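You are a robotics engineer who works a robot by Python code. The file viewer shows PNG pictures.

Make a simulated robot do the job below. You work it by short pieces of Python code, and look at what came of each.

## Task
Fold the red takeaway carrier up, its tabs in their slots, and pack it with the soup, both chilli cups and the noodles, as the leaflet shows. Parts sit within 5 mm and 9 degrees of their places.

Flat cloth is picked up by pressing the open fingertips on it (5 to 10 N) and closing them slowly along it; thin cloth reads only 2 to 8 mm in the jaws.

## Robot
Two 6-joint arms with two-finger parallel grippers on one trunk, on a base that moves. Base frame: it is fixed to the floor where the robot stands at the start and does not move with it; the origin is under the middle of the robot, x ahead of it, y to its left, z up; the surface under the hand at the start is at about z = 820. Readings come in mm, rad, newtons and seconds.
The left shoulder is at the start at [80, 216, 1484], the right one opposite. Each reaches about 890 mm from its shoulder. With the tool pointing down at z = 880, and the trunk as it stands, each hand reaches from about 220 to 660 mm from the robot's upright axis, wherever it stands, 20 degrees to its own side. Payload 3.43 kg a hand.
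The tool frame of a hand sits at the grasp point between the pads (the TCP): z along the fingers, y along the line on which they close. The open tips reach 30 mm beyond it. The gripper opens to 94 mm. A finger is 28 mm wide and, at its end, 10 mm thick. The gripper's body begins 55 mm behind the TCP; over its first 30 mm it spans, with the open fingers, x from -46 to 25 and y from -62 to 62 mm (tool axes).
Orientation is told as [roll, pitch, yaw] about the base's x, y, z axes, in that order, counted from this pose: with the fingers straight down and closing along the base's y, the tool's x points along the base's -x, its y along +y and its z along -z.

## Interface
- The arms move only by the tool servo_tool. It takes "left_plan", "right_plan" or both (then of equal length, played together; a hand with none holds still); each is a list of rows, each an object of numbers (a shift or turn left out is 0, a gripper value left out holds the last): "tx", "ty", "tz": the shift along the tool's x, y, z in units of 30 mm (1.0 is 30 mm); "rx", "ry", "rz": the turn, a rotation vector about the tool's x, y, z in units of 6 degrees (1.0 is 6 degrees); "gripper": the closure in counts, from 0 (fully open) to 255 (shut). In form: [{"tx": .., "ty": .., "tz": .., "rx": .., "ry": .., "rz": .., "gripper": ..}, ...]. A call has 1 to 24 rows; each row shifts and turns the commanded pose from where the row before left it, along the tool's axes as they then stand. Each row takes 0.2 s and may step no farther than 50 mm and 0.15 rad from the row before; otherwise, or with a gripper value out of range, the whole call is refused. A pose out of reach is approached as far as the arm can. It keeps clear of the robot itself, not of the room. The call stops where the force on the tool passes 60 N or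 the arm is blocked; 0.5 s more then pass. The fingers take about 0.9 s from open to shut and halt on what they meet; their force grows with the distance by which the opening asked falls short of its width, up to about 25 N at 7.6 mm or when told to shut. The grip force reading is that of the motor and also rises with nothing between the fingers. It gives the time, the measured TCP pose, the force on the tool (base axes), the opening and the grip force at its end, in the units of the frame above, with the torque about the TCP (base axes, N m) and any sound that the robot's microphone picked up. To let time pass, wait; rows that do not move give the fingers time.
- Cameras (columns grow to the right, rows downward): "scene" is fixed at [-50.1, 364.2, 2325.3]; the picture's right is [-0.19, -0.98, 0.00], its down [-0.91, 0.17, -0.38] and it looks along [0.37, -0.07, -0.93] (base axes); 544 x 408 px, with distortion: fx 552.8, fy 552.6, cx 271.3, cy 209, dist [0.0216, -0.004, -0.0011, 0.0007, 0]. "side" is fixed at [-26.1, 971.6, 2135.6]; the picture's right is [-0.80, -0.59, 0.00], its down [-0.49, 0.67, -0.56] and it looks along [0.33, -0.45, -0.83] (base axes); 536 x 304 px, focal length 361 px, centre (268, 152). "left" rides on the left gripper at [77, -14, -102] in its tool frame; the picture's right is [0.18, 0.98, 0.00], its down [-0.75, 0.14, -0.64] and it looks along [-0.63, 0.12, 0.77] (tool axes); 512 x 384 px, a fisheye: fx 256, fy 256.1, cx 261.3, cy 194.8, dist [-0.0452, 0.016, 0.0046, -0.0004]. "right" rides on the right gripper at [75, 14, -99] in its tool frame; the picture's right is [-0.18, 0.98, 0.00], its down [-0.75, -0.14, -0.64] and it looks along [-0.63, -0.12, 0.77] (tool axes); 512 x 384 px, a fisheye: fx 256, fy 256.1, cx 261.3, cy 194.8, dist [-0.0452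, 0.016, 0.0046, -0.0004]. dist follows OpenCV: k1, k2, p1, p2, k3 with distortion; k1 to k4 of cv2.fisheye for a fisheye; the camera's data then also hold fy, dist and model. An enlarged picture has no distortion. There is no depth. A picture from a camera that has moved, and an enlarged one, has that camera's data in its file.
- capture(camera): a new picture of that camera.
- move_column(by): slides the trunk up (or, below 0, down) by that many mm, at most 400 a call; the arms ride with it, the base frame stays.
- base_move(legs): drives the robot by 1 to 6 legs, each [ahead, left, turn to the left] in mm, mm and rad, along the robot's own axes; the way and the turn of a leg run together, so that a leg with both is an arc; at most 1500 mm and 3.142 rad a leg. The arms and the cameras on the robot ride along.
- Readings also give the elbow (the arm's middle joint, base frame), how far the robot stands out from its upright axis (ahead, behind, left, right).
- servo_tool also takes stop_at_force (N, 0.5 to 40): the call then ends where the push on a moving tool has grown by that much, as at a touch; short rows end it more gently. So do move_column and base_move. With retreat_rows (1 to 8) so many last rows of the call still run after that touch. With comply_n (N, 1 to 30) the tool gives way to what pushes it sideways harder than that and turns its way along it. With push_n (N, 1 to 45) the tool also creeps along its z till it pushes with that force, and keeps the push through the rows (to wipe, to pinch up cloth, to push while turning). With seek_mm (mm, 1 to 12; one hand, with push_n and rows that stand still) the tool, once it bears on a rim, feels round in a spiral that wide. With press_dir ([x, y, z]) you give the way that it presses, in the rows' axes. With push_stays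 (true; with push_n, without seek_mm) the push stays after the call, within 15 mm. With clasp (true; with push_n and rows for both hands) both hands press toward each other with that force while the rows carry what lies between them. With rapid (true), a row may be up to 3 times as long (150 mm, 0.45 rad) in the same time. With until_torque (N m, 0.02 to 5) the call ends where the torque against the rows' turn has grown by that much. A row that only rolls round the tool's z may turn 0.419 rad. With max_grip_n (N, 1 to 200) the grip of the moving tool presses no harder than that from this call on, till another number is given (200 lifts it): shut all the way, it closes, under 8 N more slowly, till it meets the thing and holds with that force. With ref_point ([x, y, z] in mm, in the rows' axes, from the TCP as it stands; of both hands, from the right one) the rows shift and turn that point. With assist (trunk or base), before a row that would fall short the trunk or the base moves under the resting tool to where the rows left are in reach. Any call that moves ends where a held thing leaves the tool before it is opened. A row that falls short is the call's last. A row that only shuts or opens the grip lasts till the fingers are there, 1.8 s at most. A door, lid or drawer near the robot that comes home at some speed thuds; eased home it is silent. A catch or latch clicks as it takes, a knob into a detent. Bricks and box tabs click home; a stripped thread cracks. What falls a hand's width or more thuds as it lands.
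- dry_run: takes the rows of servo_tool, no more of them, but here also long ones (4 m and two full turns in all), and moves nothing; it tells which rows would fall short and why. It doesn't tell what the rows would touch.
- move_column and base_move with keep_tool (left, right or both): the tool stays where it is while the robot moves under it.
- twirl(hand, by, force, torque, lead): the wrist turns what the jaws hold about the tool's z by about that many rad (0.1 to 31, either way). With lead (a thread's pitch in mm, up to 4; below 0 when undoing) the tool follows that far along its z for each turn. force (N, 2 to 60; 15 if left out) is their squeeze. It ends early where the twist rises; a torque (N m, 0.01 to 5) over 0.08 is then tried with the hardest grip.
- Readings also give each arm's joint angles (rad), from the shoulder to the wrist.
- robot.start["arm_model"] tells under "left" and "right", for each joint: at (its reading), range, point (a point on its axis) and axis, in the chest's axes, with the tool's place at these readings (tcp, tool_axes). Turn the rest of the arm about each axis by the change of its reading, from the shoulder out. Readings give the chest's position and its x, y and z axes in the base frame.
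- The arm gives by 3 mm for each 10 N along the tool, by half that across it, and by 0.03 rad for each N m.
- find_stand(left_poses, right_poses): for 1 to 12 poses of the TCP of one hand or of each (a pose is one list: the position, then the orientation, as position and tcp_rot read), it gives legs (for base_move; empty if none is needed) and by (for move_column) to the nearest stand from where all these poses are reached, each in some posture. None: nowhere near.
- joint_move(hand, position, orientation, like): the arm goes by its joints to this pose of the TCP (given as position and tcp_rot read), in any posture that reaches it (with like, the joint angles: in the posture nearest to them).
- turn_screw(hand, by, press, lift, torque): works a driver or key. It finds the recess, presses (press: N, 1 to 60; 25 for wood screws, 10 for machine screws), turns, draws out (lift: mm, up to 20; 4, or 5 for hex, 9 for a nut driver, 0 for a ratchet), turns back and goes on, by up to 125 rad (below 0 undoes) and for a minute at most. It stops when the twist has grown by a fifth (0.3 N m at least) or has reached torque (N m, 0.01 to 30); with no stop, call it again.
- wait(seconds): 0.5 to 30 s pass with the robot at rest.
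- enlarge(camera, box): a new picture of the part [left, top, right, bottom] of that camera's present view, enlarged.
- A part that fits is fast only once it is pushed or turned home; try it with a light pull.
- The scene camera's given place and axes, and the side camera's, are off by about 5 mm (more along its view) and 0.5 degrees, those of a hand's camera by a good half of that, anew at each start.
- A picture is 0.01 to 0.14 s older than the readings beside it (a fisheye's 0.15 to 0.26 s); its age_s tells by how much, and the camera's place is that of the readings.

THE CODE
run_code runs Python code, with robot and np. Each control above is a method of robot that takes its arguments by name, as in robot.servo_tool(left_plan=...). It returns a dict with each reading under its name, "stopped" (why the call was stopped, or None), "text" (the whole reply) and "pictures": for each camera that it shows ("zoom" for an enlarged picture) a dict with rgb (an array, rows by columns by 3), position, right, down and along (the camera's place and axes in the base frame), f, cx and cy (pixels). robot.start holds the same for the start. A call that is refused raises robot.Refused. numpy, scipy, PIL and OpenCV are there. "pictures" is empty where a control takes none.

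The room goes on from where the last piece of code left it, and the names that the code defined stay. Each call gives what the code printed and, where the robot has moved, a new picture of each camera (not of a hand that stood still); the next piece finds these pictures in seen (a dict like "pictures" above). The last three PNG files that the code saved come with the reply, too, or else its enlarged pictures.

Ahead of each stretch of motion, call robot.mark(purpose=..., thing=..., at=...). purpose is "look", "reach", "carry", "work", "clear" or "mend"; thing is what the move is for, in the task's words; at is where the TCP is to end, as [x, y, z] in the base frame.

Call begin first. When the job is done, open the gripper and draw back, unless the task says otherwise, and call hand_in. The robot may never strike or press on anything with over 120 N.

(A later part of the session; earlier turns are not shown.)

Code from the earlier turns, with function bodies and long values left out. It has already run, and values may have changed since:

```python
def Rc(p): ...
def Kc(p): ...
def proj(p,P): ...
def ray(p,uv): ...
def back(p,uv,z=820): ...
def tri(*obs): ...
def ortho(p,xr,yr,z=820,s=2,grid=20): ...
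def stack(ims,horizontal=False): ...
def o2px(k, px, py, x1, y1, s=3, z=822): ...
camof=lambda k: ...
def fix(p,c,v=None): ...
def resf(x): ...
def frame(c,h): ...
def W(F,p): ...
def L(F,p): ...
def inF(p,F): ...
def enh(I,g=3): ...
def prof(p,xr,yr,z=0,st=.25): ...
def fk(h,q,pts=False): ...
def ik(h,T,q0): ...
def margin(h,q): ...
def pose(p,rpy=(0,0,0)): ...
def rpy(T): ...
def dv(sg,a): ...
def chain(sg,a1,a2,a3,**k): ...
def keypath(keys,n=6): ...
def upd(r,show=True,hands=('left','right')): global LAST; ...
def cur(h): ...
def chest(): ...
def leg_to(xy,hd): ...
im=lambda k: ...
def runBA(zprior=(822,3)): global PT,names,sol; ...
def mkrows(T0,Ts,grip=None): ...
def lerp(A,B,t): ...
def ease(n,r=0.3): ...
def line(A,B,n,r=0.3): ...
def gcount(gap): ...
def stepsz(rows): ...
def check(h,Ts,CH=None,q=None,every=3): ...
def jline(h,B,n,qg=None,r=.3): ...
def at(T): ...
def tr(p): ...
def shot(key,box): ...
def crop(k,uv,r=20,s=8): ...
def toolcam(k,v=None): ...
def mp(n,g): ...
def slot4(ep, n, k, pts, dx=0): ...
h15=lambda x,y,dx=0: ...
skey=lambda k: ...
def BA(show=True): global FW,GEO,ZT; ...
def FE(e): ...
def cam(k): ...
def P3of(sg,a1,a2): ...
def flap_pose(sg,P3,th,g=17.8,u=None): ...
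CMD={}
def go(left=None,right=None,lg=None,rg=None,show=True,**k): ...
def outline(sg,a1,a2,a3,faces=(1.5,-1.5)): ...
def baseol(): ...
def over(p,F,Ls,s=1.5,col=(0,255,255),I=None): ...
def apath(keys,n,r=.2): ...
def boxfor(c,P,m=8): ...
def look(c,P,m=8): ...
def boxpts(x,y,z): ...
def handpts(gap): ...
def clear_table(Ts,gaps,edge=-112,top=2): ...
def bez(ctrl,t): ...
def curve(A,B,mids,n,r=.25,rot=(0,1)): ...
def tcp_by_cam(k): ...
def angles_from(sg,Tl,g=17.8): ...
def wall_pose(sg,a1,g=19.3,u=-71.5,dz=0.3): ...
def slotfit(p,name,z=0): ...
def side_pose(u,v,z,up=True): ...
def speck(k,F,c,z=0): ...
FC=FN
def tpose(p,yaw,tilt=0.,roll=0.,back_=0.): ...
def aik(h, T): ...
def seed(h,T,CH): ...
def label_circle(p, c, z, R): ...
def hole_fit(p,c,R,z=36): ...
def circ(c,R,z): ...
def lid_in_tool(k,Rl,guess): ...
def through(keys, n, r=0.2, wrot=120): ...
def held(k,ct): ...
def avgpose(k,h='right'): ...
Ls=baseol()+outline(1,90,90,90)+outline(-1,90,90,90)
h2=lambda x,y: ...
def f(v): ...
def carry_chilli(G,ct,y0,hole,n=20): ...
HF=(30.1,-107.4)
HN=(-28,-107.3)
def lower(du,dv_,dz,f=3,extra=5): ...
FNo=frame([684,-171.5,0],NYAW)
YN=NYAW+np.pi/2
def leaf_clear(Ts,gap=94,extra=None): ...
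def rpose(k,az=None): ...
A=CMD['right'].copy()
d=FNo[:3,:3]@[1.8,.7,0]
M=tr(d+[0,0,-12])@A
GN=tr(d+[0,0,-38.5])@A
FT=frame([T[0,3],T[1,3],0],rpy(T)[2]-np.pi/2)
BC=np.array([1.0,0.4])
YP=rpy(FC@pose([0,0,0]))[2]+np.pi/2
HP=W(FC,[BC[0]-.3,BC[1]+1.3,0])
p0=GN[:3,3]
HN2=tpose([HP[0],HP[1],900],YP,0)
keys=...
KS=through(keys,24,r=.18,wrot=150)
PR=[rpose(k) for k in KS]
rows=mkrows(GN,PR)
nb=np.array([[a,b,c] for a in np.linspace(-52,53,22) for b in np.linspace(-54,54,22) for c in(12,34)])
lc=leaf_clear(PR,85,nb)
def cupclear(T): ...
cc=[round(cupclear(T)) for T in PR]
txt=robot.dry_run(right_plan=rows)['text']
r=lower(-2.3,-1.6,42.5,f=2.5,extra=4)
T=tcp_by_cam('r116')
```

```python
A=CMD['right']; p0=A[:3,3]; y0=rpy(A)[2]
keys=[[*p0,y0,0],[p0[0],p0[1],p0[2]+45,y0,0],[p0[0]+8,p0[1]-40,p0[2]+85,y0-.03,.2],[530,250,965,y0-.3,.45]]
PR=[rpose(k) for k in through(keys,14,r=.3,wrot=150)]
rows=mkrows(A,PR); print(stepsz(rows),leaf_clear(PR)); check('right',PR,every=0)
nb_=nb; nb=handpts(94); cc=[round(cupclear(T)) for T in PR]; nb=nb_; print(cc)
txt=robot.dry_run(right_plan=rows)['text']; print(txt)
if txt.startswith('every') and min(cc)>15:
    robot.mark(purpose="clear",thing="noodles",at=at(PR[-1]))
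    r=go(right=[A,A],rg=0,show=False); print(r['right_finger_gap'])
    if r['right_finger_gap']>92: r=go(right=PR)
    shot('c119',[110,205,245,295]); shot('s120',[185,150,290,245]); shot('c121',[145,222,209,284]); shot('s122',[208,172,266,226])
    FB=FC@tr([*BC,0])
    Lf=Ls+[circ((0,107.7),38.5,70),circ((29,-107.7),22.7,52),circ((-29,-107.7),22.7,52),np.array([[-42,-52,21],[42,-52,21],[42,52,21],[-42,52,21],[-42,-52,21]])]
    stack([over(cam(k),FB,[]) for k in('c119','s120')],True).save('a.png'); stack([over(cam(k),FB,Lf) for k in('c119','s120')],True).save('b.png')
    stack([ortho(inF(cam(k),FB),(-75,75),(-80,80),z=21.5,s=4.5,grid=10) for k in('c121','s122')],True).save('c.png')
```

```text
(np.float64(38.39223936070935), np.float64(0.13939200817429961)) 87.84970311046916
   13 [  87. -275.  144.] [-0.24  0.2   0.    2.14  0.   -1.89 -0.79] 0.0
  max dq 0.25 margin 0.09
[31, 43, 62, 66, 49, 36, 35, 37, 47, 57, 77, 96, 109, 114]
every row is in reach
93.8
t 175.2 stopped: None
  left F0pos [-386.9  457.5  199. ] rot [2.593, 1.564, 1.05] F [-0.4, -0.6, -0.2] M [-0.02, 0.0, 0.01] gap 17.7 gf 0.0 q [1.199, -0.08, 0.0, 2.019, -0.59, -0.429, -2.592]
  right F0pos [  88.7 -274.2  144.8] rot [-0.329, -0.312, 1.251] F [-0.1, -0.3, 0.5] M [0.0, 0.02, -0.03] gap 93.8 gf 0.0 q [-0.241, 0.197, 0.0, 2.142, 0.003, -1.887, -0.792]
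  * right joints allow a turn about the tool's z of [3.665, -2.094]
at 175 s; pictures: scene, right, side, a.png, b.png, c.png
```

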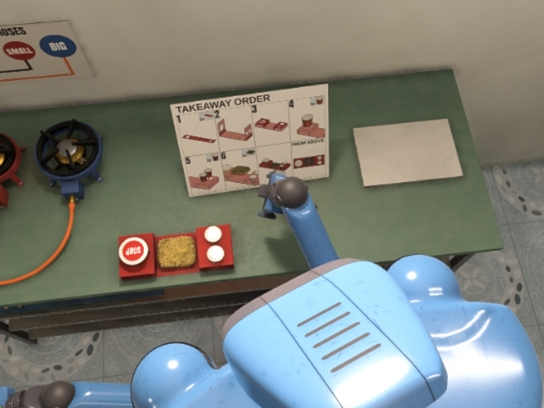

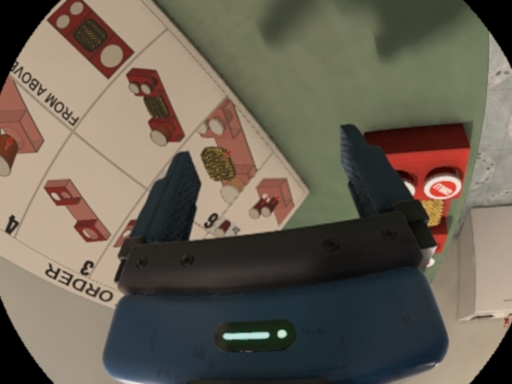

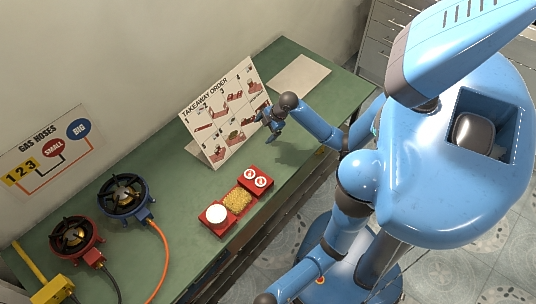

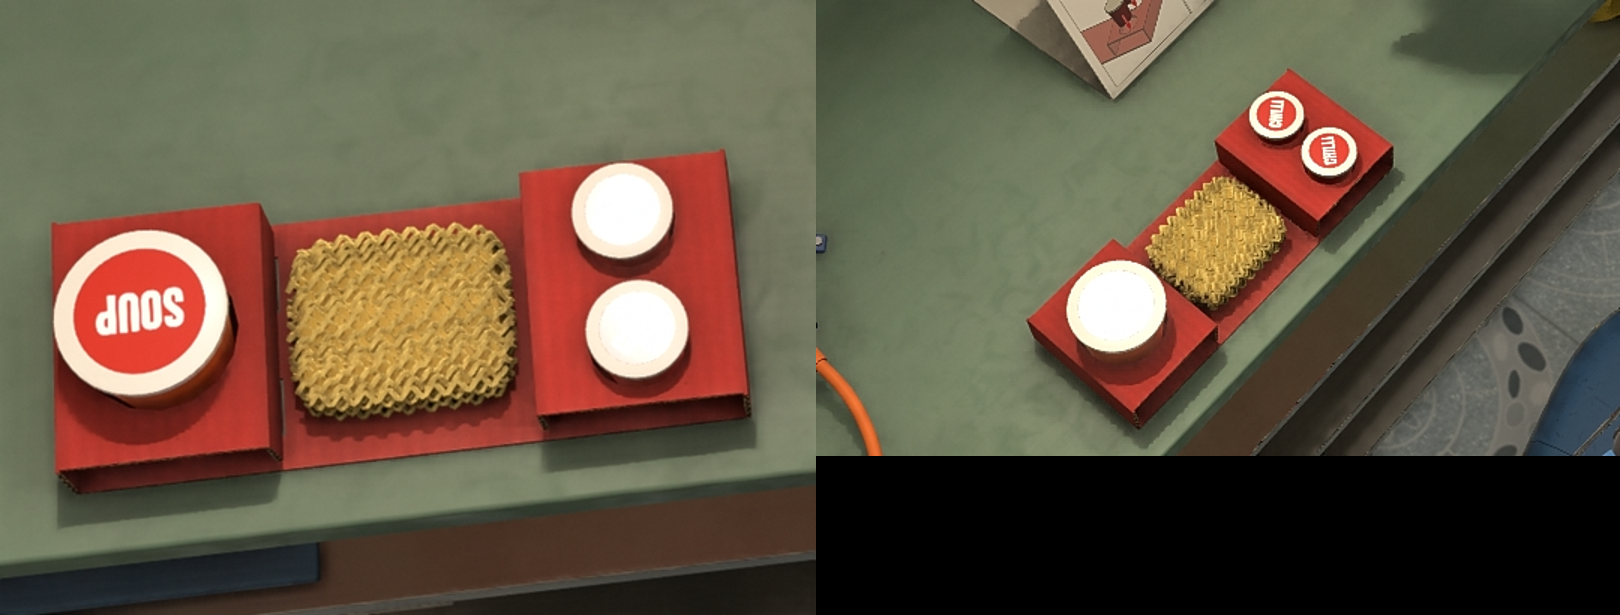

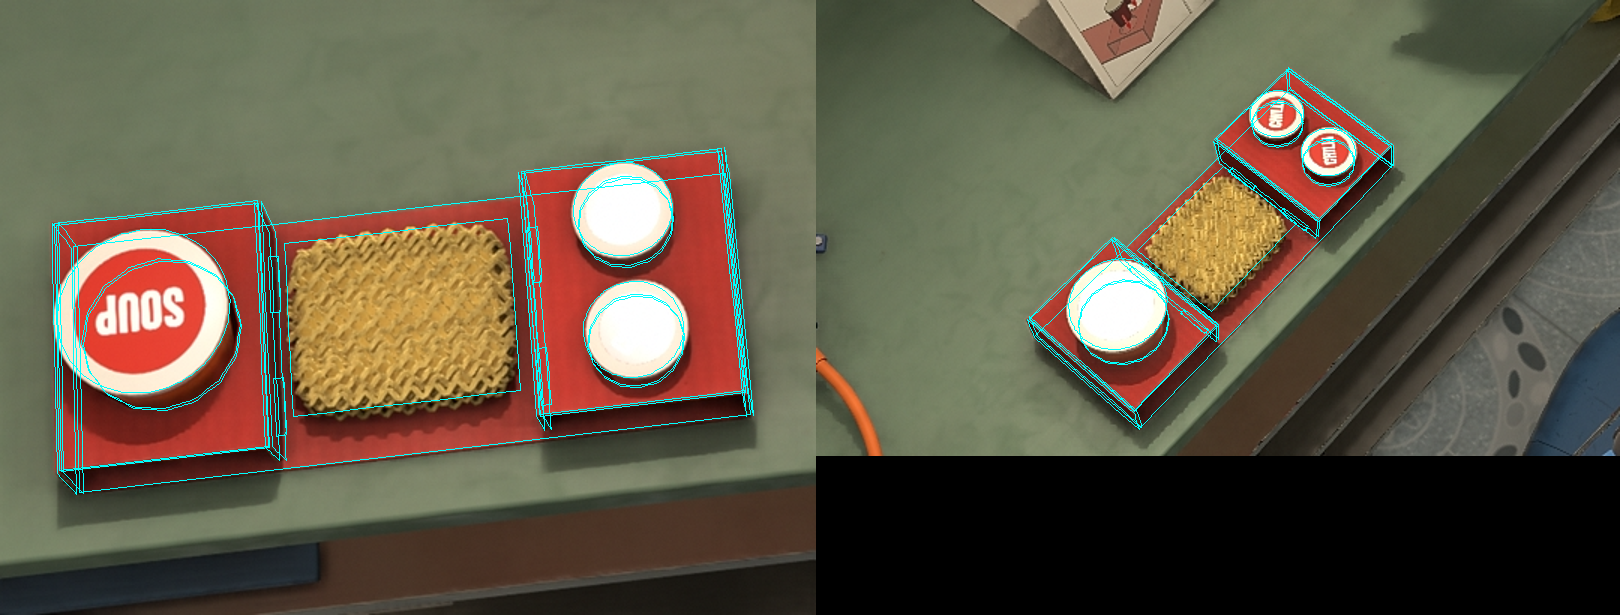

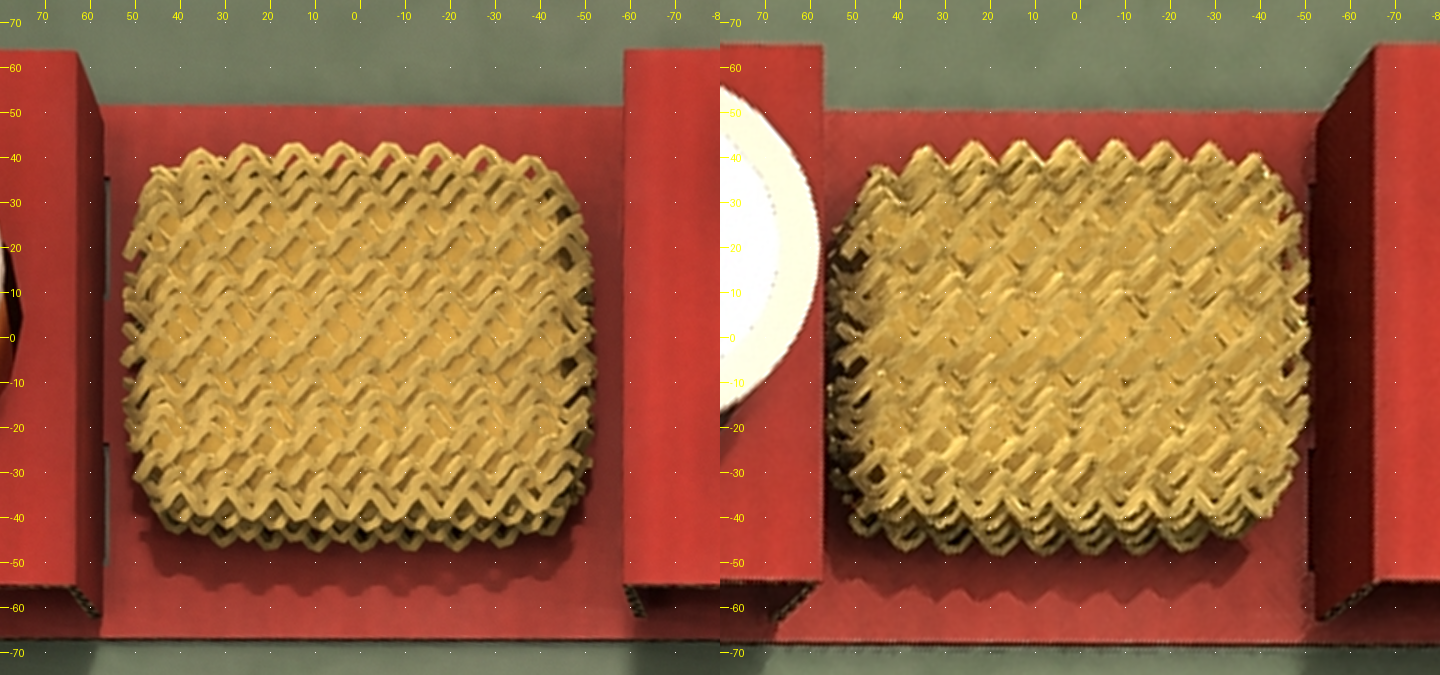

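```python
robot.mark(purpose="clear",thing="red takeaway carrier",at=at(cur('left')))
r=upd(robot.servo_tool(left_plan=[{"gripper":0}]))
```

```text
t 176.3 stopped: None
  left F0pos [-386.6  457.9  198.8] rot [2.609, 1.565, 1.063] F [-0.2, -0.5, -0.3] M [-0.03, 0.0, -0.01] gap 93.4 gf 0.1 q [1.199, -0.079, 0.0, 2.019, -0.592, -0.431, -2.592]
  right F0pos [  87.9 -274.4  144.6] rot [-0.329, -0.312, 1.251] F [0.5, 0.0, 0.0] M [0.04, -0.01, -0.01] gap 93.8 gf 0.1 q [-0.243, 0.197, 0.0, 2.14, 0.002, -1.887, -0.792]
  * left_mean force [0.14, 0.11, 0.12]
  * right_mean force [-0.03, 0.22, -0.07]
  * left joints allow a turn about the tool's z of [0.349, -5.585]
at 176 s; pictures: scene, left, side
```

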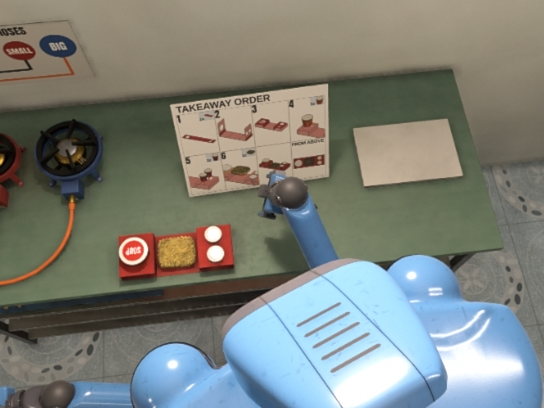

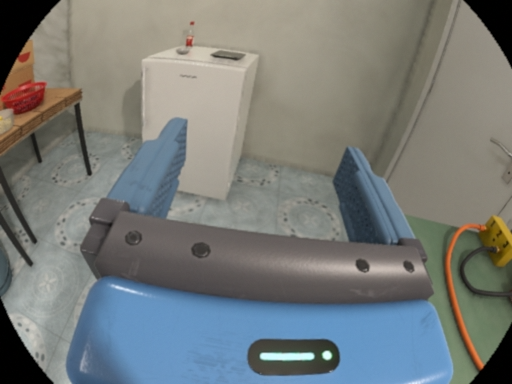

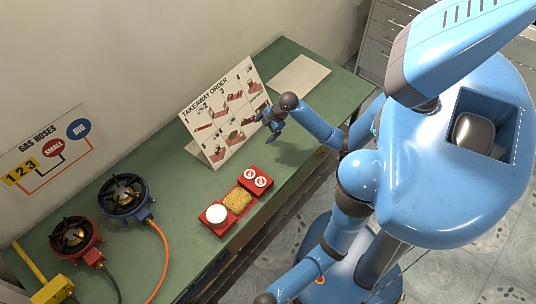

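Request:
hand_in()

```text
Handed in.
```

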